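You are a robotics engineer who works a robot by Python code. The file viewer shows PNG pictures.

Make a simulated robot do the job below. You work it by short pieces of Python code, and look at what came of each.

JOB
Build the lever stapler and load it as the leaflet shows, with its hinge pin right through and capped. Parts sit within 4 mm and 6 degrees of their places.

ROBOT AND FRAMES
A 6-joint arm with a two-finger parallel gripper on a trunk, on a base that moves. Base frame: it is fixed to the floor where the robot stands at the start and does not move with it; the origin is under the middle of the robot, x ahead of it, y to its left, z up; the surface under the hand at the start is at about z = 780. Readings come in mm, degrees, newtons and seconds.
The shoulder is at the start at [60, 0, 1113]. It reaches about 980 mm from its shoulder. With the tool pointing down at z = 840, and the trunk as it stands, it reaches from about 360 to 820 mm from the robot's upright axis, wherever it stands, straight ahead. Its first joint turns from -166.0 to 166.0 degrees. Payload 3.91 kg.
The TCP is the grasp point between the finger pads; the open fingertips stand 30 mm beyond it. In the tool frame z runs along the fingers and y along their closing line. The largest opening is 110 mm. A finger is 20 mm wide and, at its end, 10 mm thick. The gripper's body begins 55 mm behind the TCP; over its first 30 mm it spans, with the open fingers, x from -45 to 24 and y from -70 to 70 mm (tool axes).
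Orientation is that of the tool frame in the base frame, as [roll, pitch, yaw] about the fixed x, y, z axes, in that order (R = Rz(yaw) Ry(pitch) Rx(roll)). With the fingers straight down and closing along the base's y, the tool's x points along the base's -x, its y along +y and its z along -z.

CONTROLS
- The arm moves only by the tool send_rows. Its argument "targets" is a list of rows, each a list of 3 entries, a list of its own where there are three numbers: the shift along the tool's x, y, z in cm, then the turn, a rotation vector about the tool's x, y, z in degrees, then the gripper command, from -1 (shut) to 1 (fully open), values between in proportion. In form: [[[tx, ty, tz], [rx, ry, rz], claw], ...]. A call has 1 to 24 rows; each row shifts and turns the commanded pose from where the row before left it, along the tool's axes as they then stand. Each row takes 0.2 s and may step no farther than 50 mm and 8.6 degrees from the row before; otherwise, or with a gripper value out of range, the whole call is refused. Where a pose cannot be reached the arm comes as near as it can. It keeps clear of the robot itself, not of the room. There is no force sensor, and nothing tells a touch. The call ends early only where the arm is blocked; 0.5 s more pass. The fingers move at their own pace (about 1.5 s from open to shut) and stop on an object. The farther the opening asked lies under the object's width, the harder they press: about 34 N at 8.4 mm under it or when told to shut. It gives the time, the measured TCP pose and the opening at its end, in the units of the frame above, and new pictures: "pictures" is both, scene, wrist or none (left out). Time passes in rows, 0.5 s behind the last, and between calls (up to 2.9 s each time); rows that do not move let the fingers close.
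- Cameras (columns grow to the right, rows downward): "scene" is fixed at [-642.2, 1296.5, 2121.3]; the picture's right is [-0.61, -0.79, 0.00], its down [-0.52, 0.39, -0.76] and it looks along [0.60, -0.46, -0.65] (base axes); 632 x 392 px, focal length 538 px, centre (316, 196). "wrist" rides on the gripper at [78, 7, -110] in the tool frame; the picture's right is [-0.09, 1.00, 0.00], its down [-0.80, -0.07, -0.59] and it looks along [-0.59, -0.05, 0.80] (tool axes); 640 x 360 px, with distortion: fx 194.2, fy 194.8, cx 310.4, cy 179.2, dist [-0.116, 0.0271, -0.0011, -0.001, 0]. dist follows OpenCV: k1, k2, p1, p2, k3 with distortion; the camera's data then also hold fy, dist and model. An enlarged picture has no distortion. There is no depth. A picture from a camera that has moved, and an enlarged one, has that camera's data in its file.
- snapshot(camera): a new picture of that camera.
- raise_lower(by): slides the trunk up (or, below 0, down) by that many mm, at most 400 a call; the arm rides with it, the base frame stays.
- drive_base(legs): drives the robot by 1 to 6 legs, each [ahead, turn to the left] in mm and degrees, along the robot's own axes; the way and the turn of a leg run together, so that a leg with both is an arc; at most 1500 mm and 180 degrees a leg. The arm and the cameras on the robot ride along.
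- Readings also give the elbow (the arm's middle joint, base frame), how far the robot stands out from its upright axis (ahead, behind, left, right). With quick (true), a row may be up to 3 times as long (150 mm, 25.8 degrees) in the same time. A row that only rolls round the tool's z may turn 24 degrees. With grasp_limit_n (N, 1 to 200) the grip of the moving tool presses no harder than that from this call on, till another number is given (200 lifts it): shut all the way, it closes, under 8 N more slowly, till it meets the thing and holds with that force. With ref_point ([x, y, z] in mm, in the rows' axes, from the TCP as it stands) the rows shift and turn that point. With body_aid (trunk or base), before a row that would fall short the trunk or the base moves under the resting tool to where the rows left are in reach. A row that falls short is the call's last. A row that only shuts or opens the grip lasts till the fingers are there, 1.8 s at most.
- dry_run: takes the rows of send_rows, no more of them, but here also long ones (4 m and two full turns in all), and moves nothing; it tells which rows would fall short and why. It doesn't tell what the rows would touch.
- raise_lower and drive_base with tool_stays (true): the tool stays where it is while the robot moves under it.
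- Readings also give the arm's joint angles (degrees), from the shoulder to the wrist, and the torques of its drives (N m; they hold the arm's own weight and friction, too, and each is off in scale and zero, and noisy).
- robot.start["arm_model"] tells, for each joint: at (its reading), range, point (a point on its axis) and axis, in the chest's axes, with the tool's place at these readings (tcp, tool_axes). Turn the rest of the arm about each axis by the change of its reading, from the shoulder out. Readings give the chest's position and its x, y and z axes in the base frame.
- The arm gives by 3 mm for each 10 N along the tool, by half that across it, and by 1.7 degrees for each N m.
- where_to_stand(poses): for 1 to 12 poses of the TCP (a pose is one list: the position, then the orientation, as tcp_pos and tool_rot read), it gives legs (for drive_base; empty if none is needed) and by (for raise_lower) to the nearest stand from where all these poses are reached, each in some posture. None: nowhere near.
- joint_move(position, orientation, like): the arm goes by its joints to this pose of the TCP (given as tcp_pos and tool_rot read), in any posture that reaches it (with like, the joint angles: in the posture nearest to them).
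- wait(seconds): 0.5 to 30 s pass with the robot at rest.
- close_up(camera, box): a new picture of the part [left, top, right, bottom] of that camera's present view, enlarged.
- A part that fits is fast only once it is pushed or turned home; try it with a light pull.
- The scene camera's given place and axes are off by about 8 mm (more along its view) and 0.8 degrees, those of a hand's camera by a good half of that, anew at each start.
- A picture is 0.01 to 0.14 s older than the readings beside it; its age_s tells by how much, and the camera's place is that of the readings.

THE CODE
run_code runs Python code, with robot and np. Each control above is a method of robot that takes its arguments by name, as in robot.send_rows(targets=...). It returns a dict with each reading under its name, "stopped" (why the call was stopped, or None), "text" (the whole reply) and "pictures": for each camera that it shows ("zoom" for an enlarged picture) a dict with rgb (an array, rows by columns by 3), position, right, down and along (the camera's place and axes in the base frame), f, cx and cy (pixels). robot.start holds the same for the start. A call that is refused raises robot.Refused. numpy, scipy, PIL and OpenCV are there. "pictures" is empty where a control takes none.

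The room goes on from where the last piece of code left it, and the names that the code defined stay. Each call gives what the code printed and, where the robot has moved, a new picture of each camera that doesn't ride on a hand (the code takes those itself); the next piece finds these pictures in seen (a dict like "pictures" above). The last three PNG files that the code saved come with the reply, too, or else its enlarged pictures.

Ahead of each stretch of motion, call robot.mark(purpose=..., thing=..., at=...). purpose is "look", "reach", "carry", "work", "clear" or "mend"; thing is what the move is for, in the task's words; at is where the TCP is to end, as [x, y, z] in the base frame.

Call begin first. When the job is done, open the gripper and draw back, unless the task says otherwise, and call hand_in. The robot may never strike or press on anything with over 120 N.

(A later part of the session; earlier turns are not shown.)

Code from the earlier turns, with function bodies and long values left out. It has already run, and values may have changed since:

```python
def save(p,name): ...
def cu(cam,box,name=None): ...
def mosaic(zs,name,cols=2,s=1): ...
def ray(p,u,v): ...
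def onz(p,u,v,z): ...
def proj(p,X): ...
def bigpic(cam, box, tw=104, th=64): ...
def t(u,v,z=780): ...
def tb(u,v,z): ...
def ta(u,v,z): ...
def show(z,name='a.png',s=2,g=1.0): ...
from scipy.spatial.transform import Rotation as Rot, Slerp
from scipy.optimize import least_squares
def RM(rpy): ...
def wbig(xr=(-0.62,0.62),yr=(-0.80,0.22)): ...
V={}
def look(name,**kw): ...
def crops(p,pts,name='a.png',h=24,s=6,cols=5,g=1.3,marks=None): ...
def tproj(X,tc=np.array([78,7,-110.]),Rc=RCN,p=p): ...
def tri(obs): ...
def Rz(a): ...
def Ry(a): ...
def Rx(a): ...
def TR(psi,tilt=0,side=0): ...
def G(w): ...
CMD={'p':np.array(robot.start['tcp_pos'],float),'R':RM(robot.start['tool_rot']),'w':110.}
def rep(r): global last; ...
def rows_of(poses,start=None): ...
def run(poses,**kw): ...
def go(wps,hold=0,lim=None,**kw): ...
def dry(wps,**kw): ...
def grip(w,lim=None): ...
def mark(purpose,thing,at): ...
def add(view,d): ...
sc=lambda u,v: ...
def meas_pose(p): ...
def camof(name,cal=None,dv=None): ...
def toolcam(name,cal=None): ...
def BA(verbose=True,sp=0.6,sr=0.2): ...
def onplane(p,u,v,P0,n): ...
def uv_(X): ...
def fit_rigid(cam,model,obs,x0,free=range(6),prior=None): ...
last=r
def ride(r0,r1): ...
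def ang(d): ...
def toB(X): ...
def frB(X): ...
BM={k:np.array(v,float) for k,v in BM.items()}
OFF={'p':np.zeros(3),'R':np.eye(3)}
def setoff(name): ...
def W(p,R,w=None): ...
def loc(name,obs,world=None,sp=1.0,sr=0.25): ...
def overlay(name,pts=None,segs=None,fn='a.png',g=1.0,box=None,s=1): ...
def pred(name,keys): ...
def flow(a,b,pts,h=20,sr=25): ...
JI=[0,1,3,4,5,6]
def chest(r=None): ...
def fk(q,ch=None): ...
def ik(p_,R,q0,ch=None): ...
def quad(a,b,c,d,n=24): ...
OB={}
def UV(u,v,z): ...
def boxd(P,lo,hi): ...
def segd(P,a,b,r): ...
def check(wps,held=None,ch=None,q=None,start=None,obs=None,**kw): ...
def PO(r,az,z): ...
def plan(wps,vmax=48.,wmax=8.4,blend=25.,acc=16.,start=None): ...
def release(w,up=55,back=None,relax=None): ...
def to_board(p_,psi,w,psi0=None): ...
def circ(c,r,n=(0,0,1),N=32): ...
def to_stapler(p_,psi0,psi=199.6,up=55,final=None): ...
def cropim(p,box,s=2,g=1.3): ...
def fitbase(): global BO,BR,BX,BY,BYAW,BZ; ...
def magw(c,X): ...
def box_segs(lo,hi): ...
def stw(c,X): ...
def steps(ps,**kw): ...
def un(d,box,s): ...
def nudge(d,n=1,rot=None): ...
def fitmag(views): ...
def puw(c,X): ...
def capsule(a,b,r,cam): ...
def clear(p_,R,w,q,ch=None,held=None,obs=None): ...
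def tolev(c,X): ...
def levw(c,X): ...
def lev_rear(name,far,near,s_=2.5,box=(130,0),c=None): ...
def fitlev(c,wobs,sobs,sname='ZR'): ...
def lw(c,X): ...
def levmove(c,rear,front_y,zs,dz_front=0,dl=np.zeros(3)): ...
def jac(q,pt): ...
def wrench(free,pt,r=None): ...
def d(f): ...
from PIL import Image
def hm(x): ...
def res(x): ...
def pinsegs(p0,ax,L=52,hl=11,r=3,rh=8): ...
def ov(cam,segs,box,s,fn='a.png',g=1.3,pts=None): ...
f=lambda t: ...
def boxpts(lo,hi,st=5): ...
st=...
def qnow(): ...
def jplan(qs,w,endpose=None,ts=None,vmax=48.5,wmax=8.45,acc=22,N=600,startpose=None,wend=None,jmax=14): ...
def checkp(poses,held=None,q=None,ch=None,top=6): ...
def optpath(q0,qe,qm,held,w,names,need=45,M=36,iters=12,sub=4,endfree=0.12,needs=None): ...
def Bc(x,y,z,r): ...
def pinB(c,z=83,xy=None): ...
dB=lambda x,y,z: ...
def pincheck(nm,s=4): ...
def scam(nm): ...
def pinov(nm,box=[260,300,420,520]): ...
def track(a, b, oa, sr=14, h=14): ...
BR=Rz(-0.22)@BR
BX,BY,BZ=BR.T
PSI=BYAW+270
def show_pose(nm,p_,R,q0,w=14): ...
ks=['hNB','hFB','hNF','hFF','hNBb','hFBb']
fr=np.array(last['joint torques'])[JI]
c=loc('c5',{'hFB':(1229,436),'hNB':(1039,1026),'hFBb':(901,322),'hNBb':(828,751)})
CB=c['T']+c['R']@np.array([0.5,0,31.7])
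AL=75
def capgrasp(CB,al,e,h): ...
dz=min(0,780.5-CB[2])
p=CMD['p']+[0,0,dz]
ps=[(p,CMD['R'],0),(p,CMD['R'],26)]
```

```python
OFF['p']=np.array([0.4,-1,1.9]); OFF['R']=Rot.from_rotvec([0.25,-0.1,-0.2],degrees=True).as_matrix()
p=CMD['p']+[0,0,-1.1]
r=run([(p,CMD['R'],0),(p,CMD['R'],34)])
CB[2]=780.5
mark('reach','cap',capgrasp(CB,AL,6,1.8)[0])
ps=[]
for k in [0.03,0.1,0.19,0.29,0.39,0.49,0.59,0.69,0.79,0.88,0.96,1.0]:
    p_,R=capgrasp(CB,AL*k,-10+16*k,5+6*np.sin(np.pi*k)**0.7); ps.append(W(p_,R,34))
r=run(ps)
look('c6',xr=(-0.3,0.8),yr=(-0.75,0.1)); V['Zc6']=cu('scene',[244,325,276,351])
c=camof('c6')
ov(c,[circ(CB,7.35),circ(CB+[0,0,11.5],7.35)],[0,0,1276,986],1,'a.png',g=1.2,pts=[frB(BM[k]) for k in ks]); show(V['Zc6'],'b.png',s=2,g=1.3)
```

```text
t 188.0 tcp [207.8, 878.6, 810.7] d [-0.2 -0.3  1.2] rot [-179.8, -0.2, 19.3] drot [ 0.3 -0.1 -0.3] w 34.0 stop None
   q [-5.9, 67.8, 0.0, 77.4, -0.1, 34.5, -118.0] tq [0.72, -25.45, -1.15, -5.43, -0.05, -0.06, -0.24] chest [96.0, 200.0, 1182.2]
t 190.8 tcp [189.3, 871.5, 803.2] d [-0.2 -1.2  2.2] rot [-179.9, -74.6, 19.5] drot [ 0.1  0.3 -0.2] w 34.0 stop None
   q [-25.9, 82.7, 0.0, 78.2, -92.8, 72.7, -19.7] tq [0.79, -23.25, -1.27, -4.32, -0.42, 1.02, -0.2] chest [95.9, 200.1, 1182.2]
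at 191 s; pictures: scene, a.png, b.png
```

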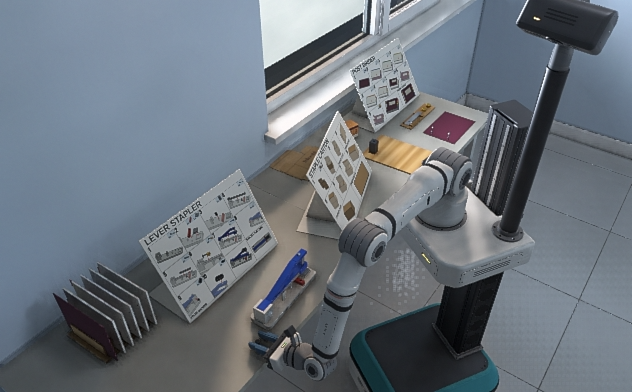

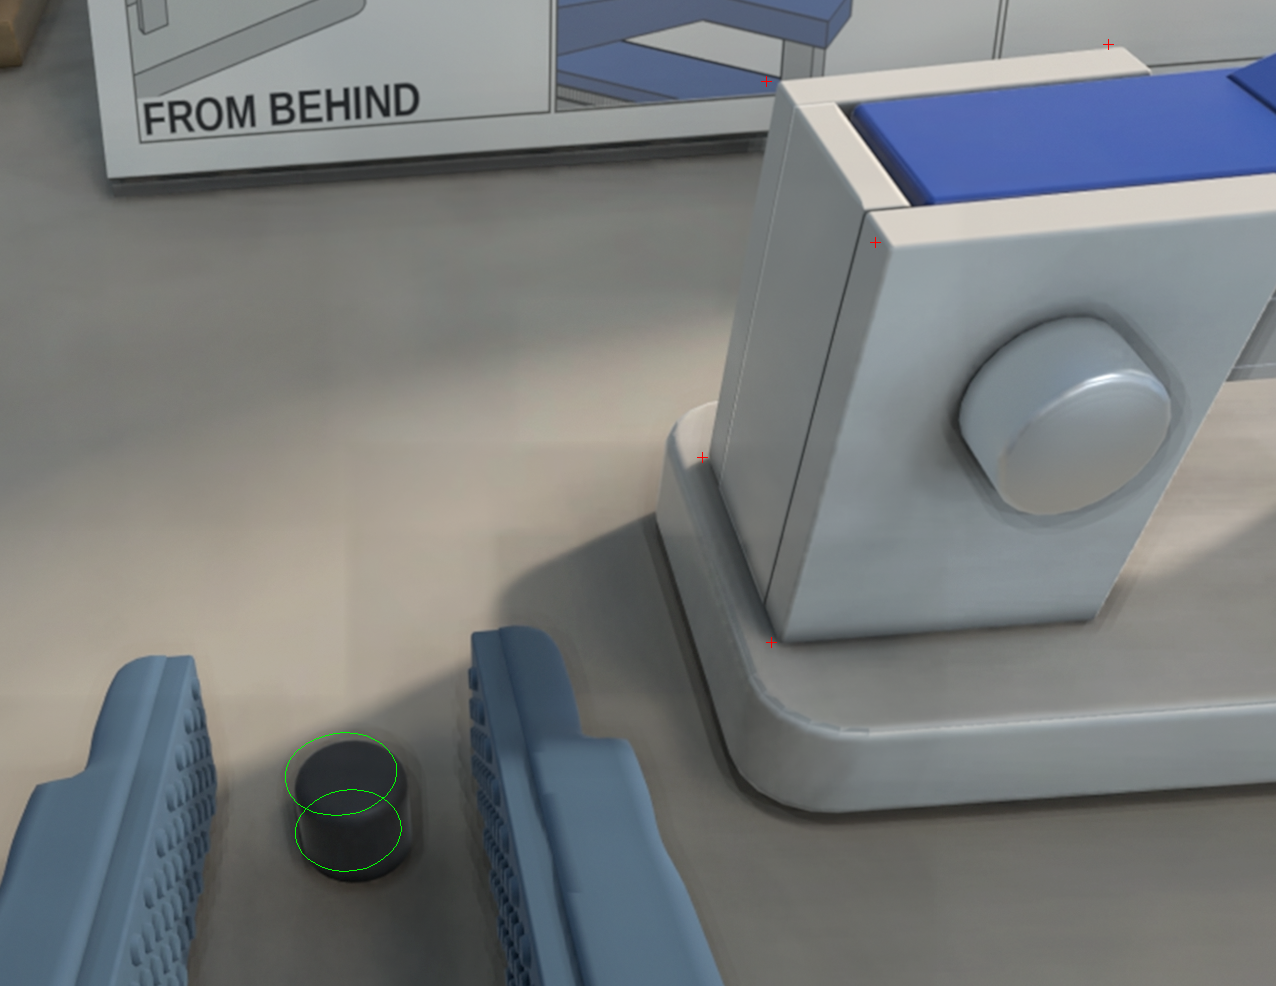

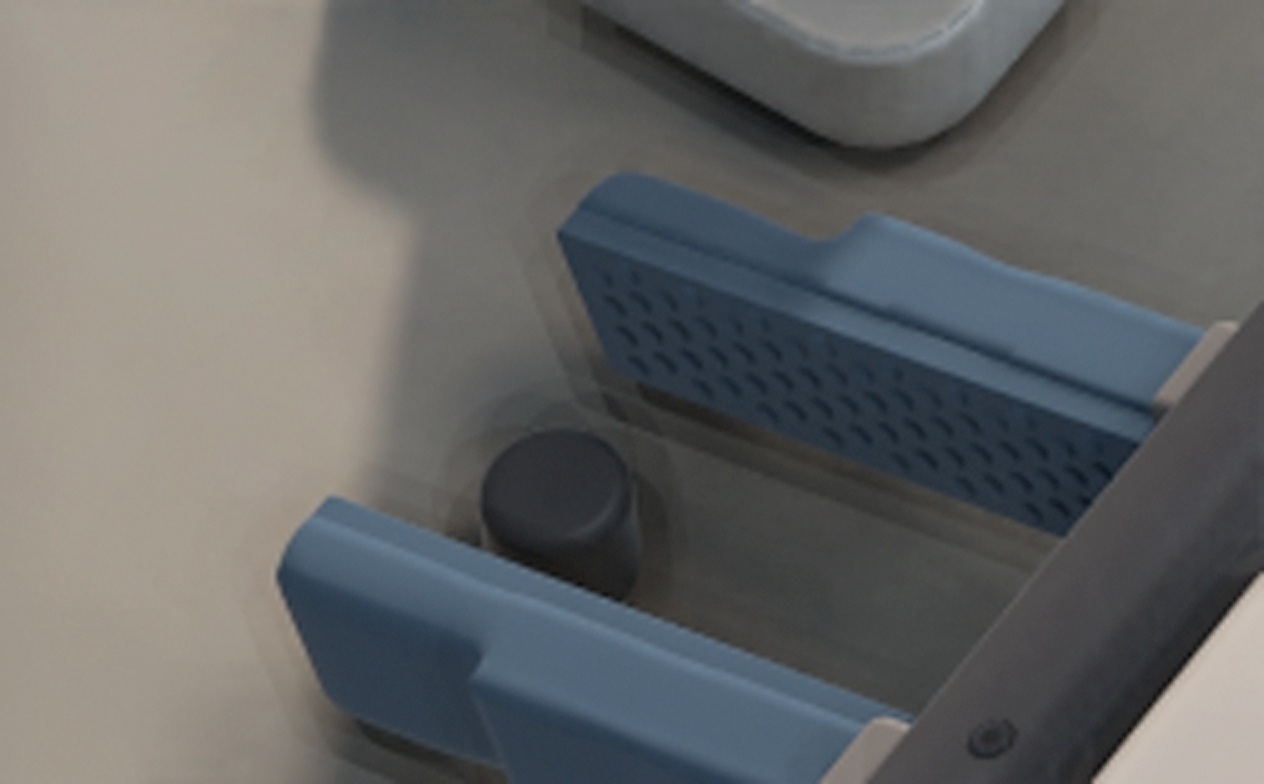

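```python
c=loc('c6',{'hNB':(890,249),'hFB':(779,81),'hFF':(1124,46),'hNBb':(783,643),'hNFb':(1096,620),'hFBb':(709,459)})
a=ov(c,None,[270,715,440,900],6,None,g=2.0)
b=ov(c,[circ(CB+[0,0,0.3],7.35),circ(CB+[0,0,11.2],7.35)],[270,715,440,900],6,None,g=2.0)
Image.fromarray(np.hstack([a,b])).save('a.png')
print(c['T'],'corner',c['T']+c['R']@[-10,0,30], toB(CB))
```

```text
dv [0.  1.4 0.5 0.1 0.3 0.1] res [ 0.5 -1.7  0.4  1.2 -0.6 -1.7 -0.4  2.6 -3.5  0.3  3.6 -0. ]
off [ 0.1 -0.   3. ] [ 0.1  0.6 -0.1]
[189.7 872.7 804. ] corner [214.3 881.6 786.3] [-290.7  -33.3  -17.3]
at 191 s; pictures: none, as the robot has not moved
```

```python
a=ov(c,None,[270,715,440,900],4,None,g=2.0)
b=ov(c,[circ(CB+[0,0,0.3],7.35),circ(CB+[0,0,11.2],7.35)],[270,715,440,900],4,None,g=2.0)
Image.fromarray(np.hstack([a,b])).save('c.png')
```

```text
at 191 s; pictures: c.png
```

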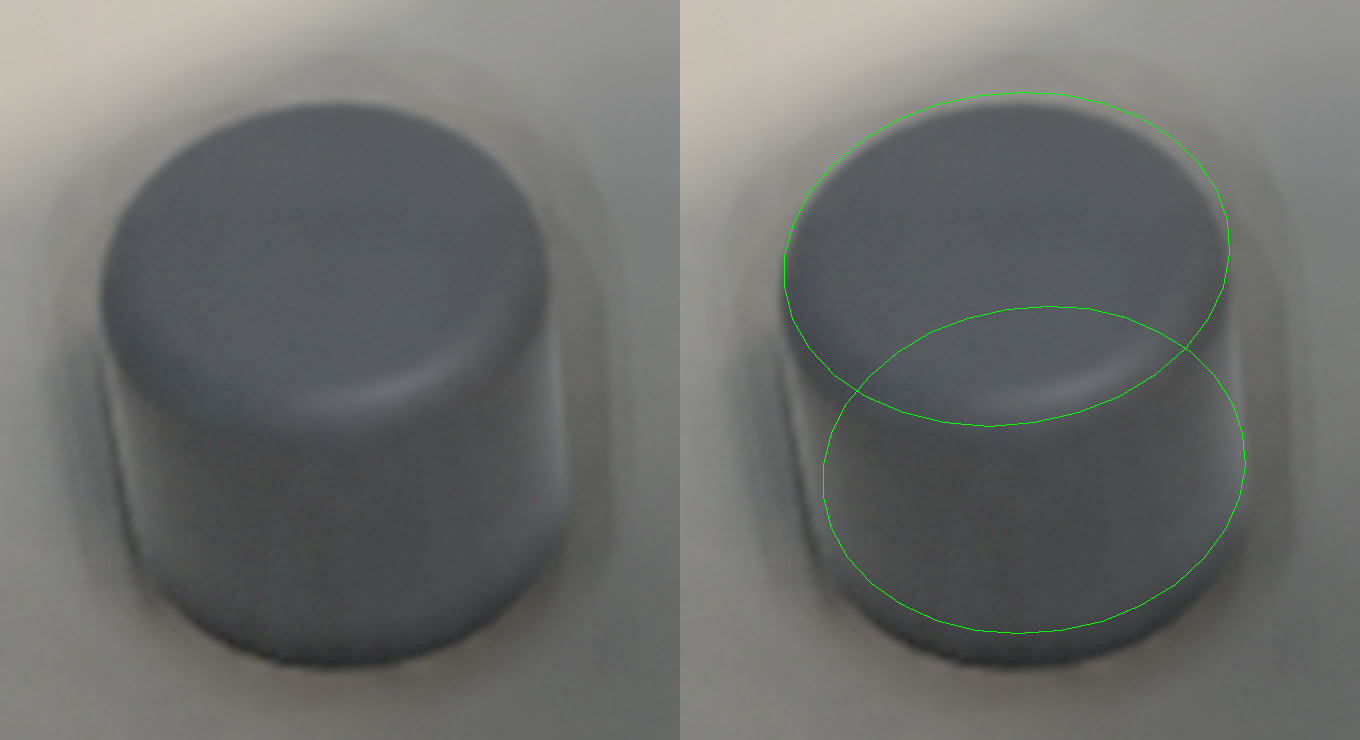

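```python
CB=CB-BY*0.8
ct=c['R'].T@(CB-c['T']); print(ct)
dd=c['R'][:,1]*ct[1]+np.array([0,0,-4.0])-BY*0.5
p=CMD['p']+dd; fr=np.array(last['joint torques'])[JI]
r=run([(CMD['p']+dd*0.6,CMD['R'],28),(p,CMD['R'],22),(p,CMD['R'],0)])
look('c7',xr=(-0.3,0.8),yr=(-0.75,0.1)); V['Zc7']=cu('scene',[244,325,276,351])
c=camof('c7'); wrench(fr,CB)
ov(c,None,[0,0,1276,986],1,'a.png',g=1.4,pts=[frB(BM[k]) for k in ks]); show(V['Zc7'],'b.png',s=2,g=1.3)
```

```text
[-17.3   1.1  25.2]
t 191.8 tcp [189.3, 871.7, 799.2] d [-0.1  0.2  2.2] rot [179.6, -74.8, 19.9] drot [ 0.1  0.1 -0.3] w 13.6 stop None
   q [-25.8, 83.5, 0.0, 77.5, -92.9, 73.0, -19.8] tq [-0.19, -22.06, -0.97, -3.2, -0.26, 0.55, -0.16] chest [96.0, 199.8, 1182.2]
force by arm (base-local) [ 2.14 -2.12 -0.82] moment [-0.16  0.19  0.46]
at 192 s; pictures: scene, a.png, b.png
```

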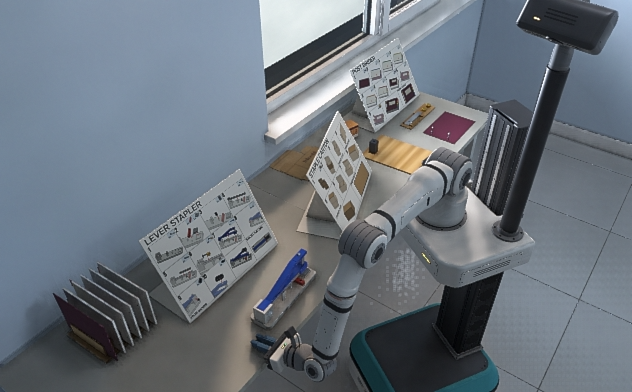

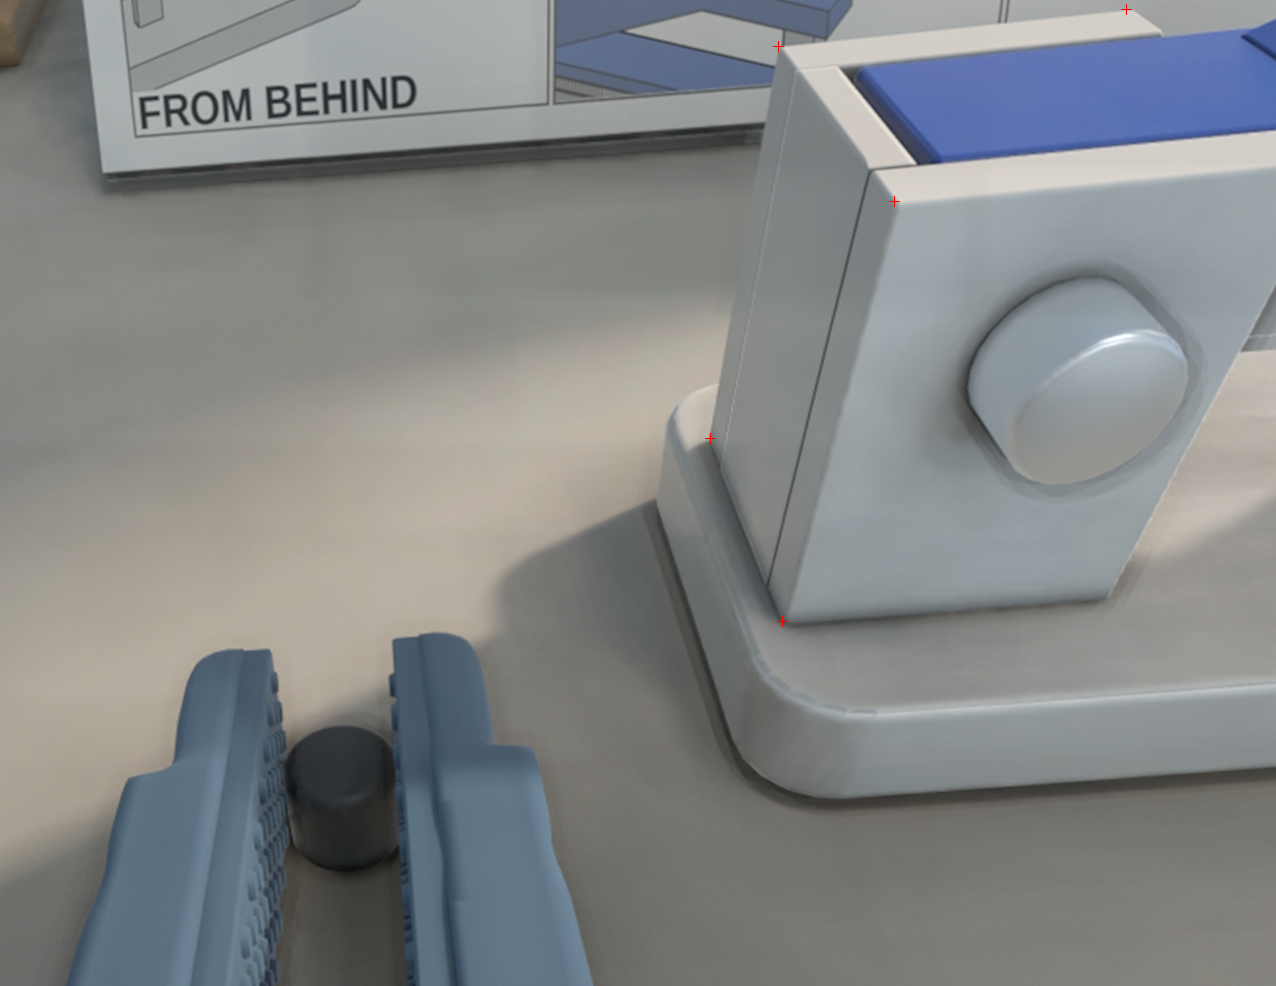

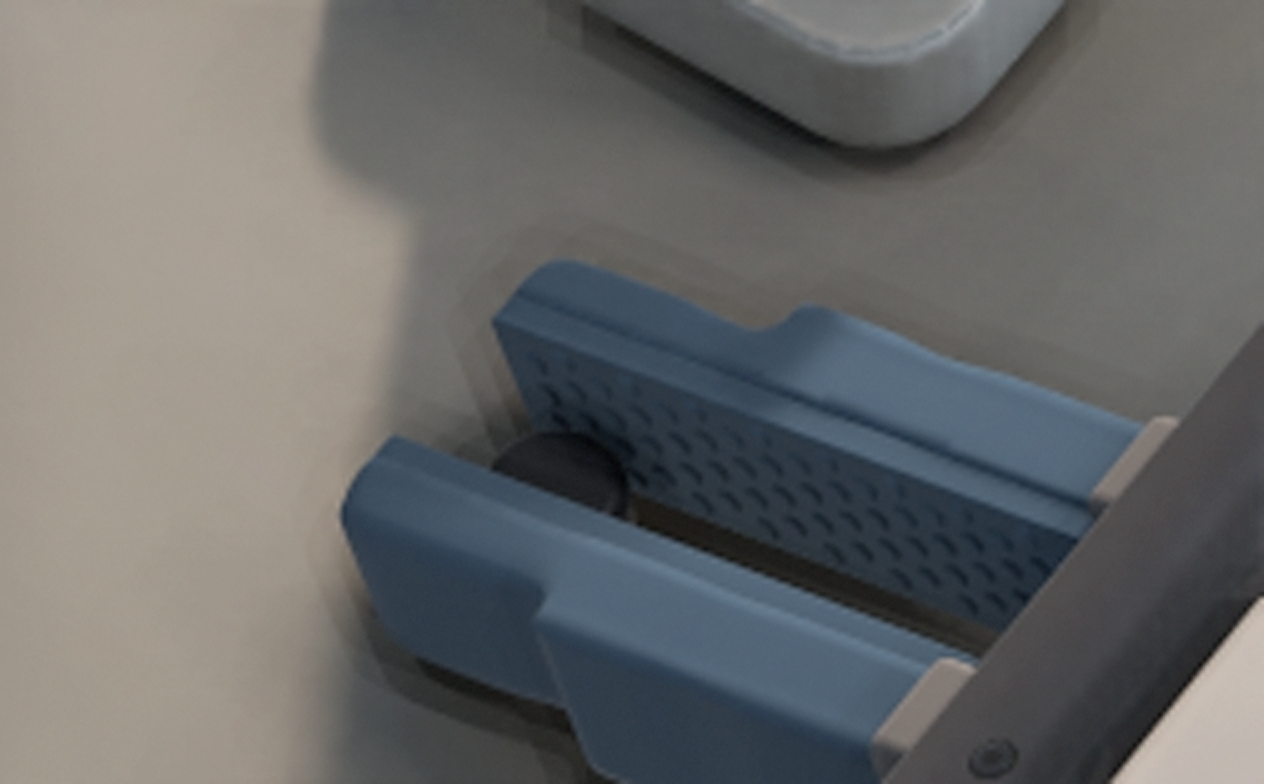

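```python
c=loc('c7',{'hNB':(893,205),'hFB':(782,46),'hFF':(1132,11),'hNBb':(787,624),'hNFb':(1108,598),'hFBb':(712,441)})
print(c['T'],'corner',c['T']+c['R']@[-10,0,30])
def capsegs(b,ax,h=12.5,r=7.35):
    b=np.array(b,float); ax=np.array(ax,float)
    return [circ(b+ax*0.3,r,ax),circ(b+ax*(h-1.0),r,ax),circ(b+ax*h,r-1.0,ax)]
CB2=np.array([CB[0],CB[1],780.3])
a=ov(c,None,[260,700,430,890],4,None,g=2.0)
b=ov(c,capsegs(CB2,[0,0,1]),[260,700,430,890],4,None,g=2.0)
Image.fromarray(np.hstack([a,b])).save('c.png')
cs=camof('Zc6')
ov(cs,capsegs(CB2,[0,0,1]),[220,190,340,320],6,'b.png',g=1.6);
```

```text
dv [0.1 0.3 0.4 0.3 0.1 0.2] res [ 3.7 -0.7 -0.5  3.1 -0.1 -1.2 -0.6  0.5 -4.8  0.4  2.3 -0.3]
off [0.6 0.9 2.9] [ 0.4  0.  -0. ]
[190.  872.4 799.9] corner [214.8 881.4 782.4]
at 192 s; pictures: c.png, b.png
```

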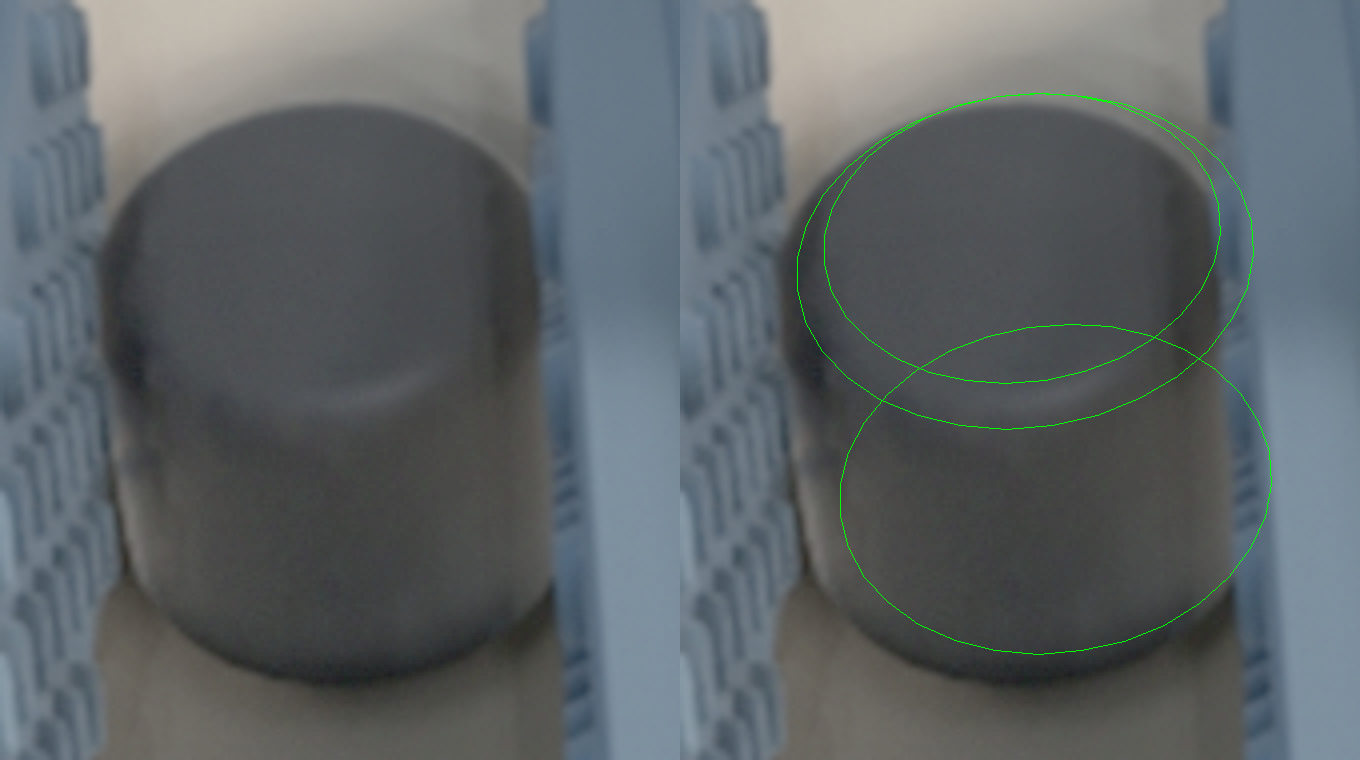

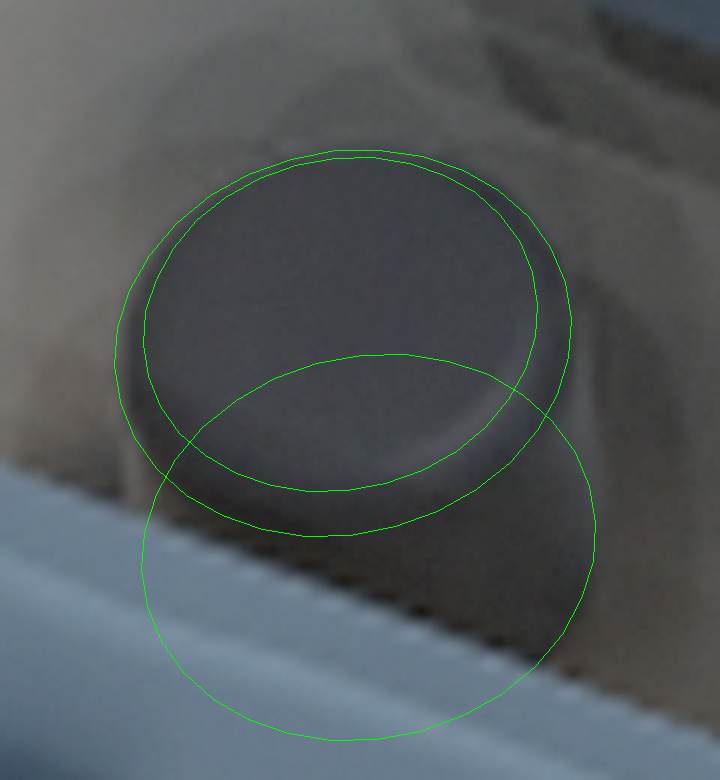

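```python
from scipy.ndimage import map_coordinates, gaussian_filter
def capmesh(b,ax,h,r,rho=1.3,rb=0.4):
    P=[]
    for t in np.linspace(0,np.pi/2,5):
        P.append(circ(np.array(b)+np.array(ax)*(h-rho+rho*np.sin(t)),r-rho+rho*np.cos(t),ax,N=72))
        P.append(circ(np.array(b)+np.array(ax)*(rb-rb*np.sin(t)),r-rb+rb*np.cos(t),ax,N=72))
    return np.vstack(P)
def edges(cam,P,angs,rng=7):
    G=gaussian_filter(cam['rgb'].astype(float).mean(2),0.8); uv=proj(cam,P); out=[]
    for a in np.radians(angs):
        n=np.array([np.cos(a),np.sin(a)]); i=np.argmax(uv@n); t=np.linspace(-rng,rng,rng*8+1)
        pr=np.mean([map_coordinates(G,[uv[i,1]+t*n[1]+k*n[0],uv[i,0]+t*n[0]-k*n[1]],order=1) for k in (-1,0,1)],0)
        j=np.argmax(np.gradient(pr)); out.append((n,uv[i]+t[j]*n))
    return out
c6=camof('c6'); x=np.r_[CB2[:2],780.3,12.8,7.4]
A6=list(range(-170,-5,12))+list(range(30,151,12))
for it in range(2):
    E=edges(c6,capmesh(x[:3],[0,0,1],x[3],x[4]),A6)
    def res(x):
        uv=proj(c6,capmesh(x[:3],[0,0,1],x[3],x[4])); return np.r_[[np.max(uv@n)-p_@n for n,p_ in E],(x[2]-780.3)/0.3]
    f_=least_squares(res,x,loss='soft_l1',f_scale=0.5); x=f_.x
print(x.round(2),f_.fun.round(1)); CH,CR=x[3],x[4]
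tc=toolcam('c7'); c=camof('c7'); ax0=c['R'].T@np.array([0,0,1.]); b0=c['R'].T@(x[:3]-c['T']); print(b0,ax0)
A7=list(range(-150,-35,10))+list(range(50,141,10))
y=np.r_[b0,0.]
for it in range(2):
    E=edges(tc,capmesh(y[:3],Ry(y[3])@ax0,CH,CR),A7)
    def res(y):
        uv=proj(tc,capmesh(y[:3],Ry(y[3])@ax0,CH,CR)); return np.r_[[np.max(uv@n)-p_@n for n,p_ in E],(y[:3]-b0)@ax0/0.3,y[3]/1.0]
    f_=least_squares(res,y,loss='soft_l1',f_scale=0.5); y=f_.x
print(y.round(2),f_.fun.round(1))
CT=y[:3].copy(); CAX=Ry(y[3])@ax0; print(CT,CAX,np.degrees(np.arctan2(CAX[2],CAX[0])))
a=ov(c6,capsegs(x[:3],[0,0,1],CH,CR),[270,710,440,900],4,None,g=2.0)
b=ov(tc,capsegs(CT,CAX,CH,CR),[260,700,430,890],4,None,g=2.0)
Image.fromarray(np.hstack([a,b])).save('c.png')
```

```text
[207.7 878.3 780.3  13.2   7.3] [ 0.3  0.8  0.   0.1  0.1  0.1 -0.7 -0.2 -0.2  0.   0.   0.3  0.3  0.  -4.7 -0.2  0.   0.3  0.5  0.5 -0.2  0.  -0.2 -0.2 -6.2  0. ]
[-14.    0.5  23.1] [ 1.  -0.  -0.3]
[-14.2  -0.1  22.4  -0. ] [ 0.4 -0.1 -0.1 -0.3 -0.3 -0.6 -0.1 -0.1 -0.1  0.1  0.3  0.3 -7.  -0.5 -0.3 -0.3  0.3  0.5  0.3  0.1 -0.2 -0.4  0.3 -0. ]
[-14.2  -0.1  22.4] [ 1.  -0.  -0.3] -15.059890639217622
at 192 s; pictures: c.png
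```

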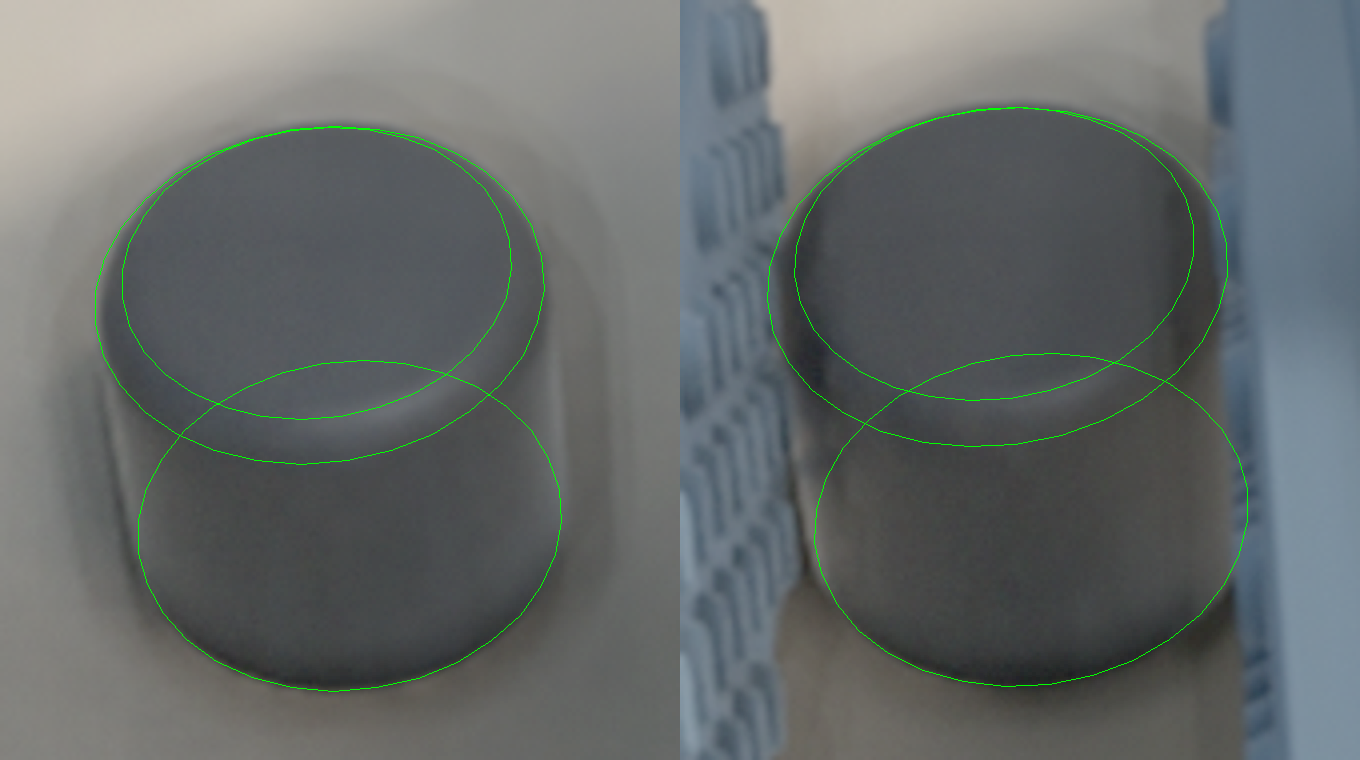

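```python
st2=np.vstack([st,boxpts([-222,-34,26],[-206,-21,42],3),boxpts([-217,21,31],[-210,31,38],3)])
OB['stap']=np.array([frB(x) for x in st2])
def cappose(xyz,tilt):
    R=TR(PSI,tilt); return frB(xyz)-R@CT,R
print(TR(PSI,15)@CAX@BR)
OFF['p']=np.array([0.4,-0.3,2.2])
cur=toB(c['T']+c['R']@CT); print(cur)
way=[(cur+[0,1,14],-73),([-288,-12,28],-52),([-278,25,48],-27),([-250,56,48],-4),([-218,56,37],11),([-213.6,46,34.2],15)]
wps=[W(*cappose(a,t),0) for a,t in way]
hc=([-15,-8,13],[0,8,30])
ps=plan(wps,acc=14)
Q=checkp(ps,hc)
print(robot.dry_run(targets=rows_of(ps[:24]))['text'])
show(V['Zc7'],'b.png',s=1)
```

```text
[-0.  1.  0.]
[-291.5  -35.5  -17.4]
14 rows [('table-held', 5, 0), ('table-fing', 9, 0), ('stap-held', 13, 13), ('stap-fing', 18, 13), ('table-body', 21, 0), ('leaf-cam', 43, 13)] 
 qend [   9.2   67.8   70.9   13.4   52.8 -142.6] maxdq [ 3.7  4.5  3.7 17.5  8.  19.2] q5min 30.0 q3max 88.0
every row is in reach
at 192 s; pictures: scene, b.png
```

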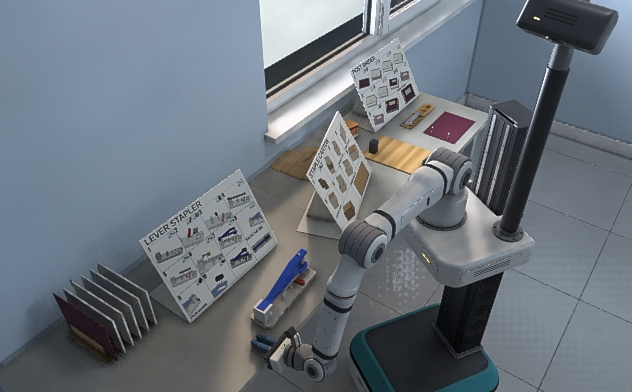

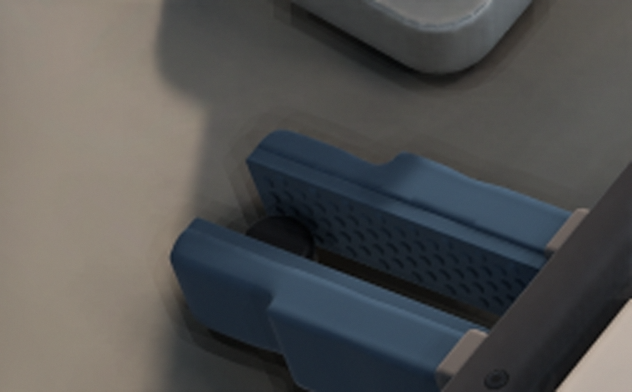

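```python
mark('carry','cap',cappose([-213.6,21.5,34],15)[0])
r=run(ps)
look('c8',xr=(-0.35,0.45),yr=(-0.5,0.25)); V['Zc8']=cu('scene',[236,292,278,322])
c=camof('c8'); ks2=['hFB','hFF','hFBb','hFFb','hNB','hNF','hFo']
print(toB(c['T']+c['R']@CT))
ov(c,[Bc(-213.6,21.3,34.4,3.65),Bc(-213.6,29.5,34.0,3.1)],[0,0,928,870],1.5,'a.png',g=1.3,pts=[frB(BM[k]) for k in ks2]); show(V['Zc8'],'b.png',s=2,g=1.3)
```

```text
t 195.0 tcp [326.4, 838.2, 847.3] d [-1.2 -1.  -0.5] rot [179.9, 15.1, 19.6] drot [0.3 0.1 0. ] w 13.8 stop None
   q [9.2, 67.5, 0.0, 71.8, 13.7, 52.3, -142.9] tq [-0.07, -24.75, -1.27, -5.65, 0.04, 0.22, -0.09] chest [96.1, 200.1, 1182.2]
[-213.    44.    31.4]
at 195 s; pictures: scene, a.png, b.png
```

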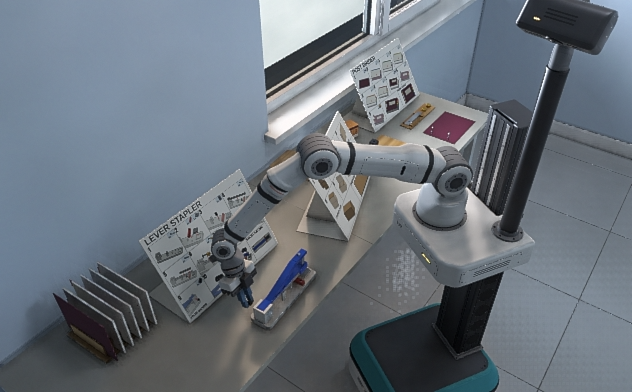

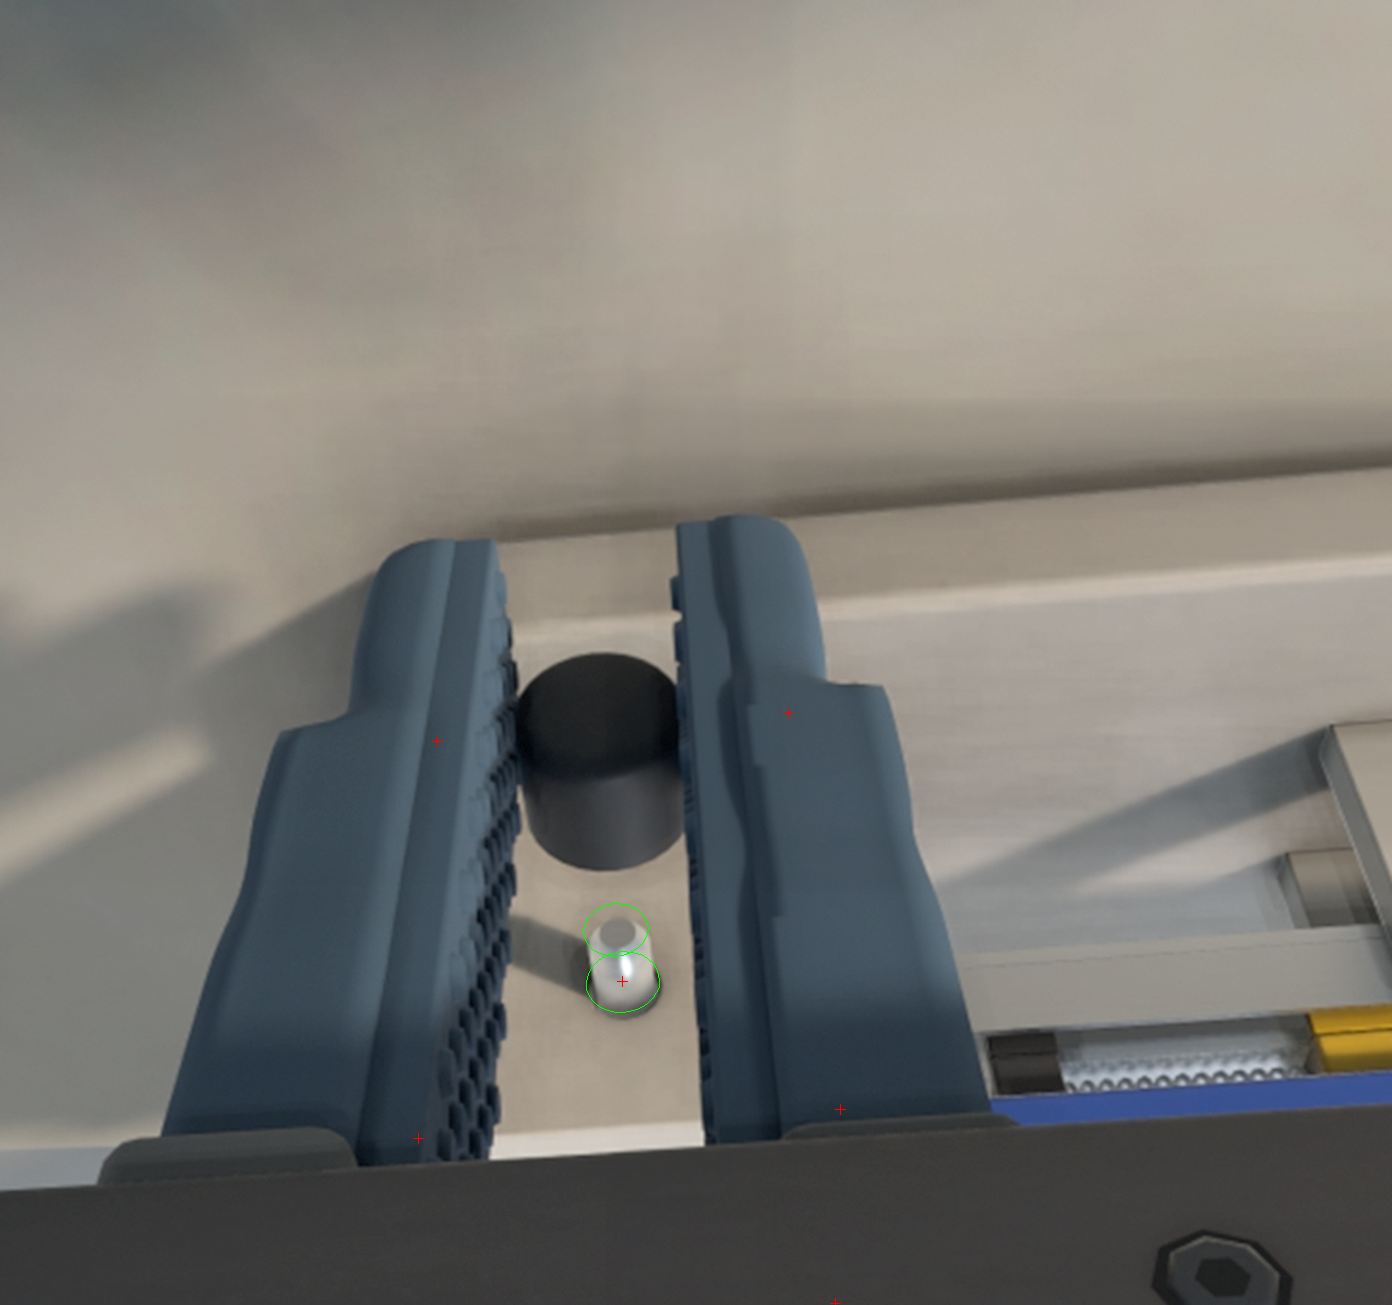

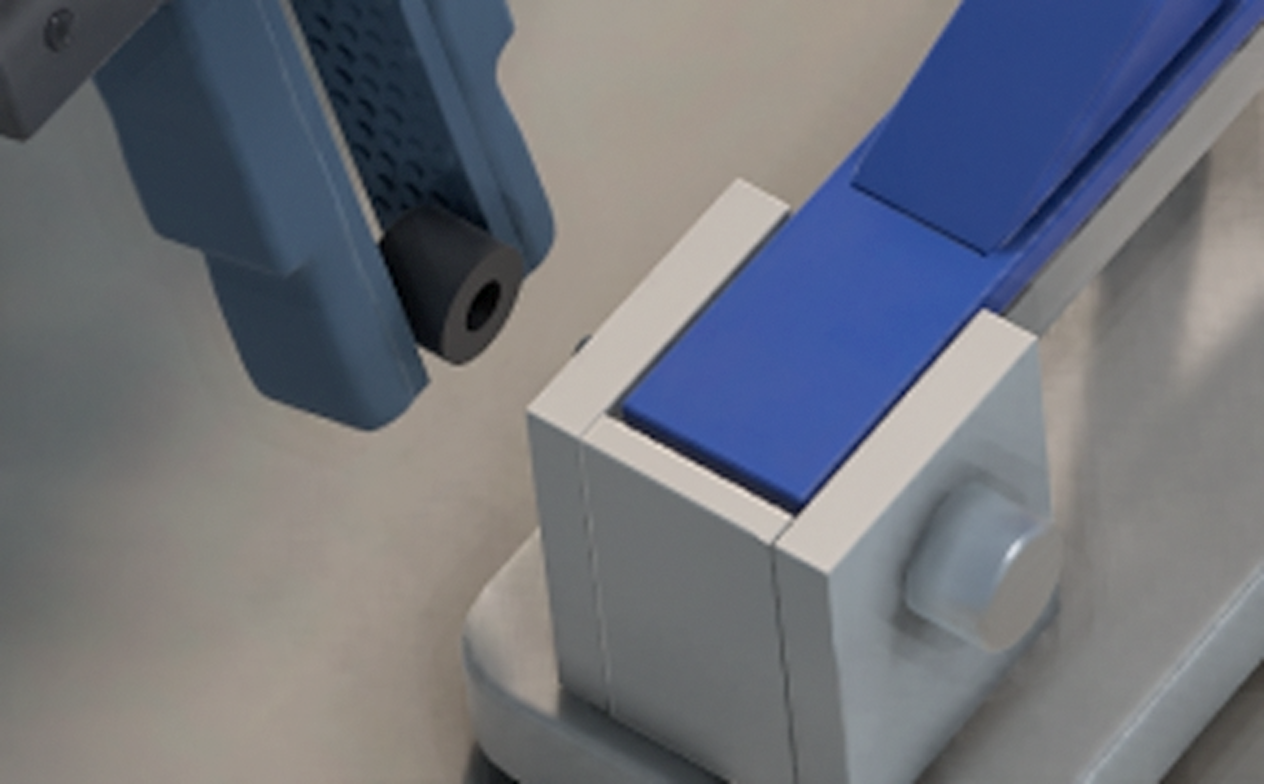

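```python
cs=camof('Zc8')
os_={'hFB':(527,411),'hFF':(739,178),'hNB':(829,574),'hNF':(1036,337)}
e=np.array([np.array(v)/2-proj(cs,frB(BM[k]))[0] for k,v in os_.items()]); print(e*2); SE=e.mean(0)
def scam(nm):
    cs=camof(nm); cs2=dict(cs); cs2['cx']+=SE[0]; cs2['cy']+=SE[1]; return cs2
def capw(c):
    return c['T']+c['R']@CT, c['R']@CAX
b,ax=capw(c)
sg=[circ(b,7.3,ax),circ(b,3.3,ax),Bc(-213.6,29.5,34.0,1.8)]
a1=ov(scam('Zc8'),None,[180,90,310,195],5,None,g=1.5); a2=ov(scam('Zc8'),sg,[180,90,310,195],5,None,g=1.5)
Image.fromarray(np.hstack([a1,a2])).save('b.png')
sg=[circ(b,7.3,ax),circ(b+ax*12.2,7.3,ax),Bc(-213.6,21.3,34.4,3.65),Bc(-213.6,29.5,34.0,1.8),np.array([frB(BM['hFB']),frB(BM['hFF'])])]
a1=ov(c,None,[330,420,490,790],3.6,None,g=1.3); a2=ov(c,sg,[330,420,490,790],3.6,None,g=1.3)
Image.fromarray(np.hstack([a1,a2])).save('a.png')
```

```text
[[-0.1 -0.1]
 [ 0.7 -0.8]
 [ 0.4 -1.2]
 [ 0.3  1.2]]
at 195 s; pictures: b.png, a.png
```

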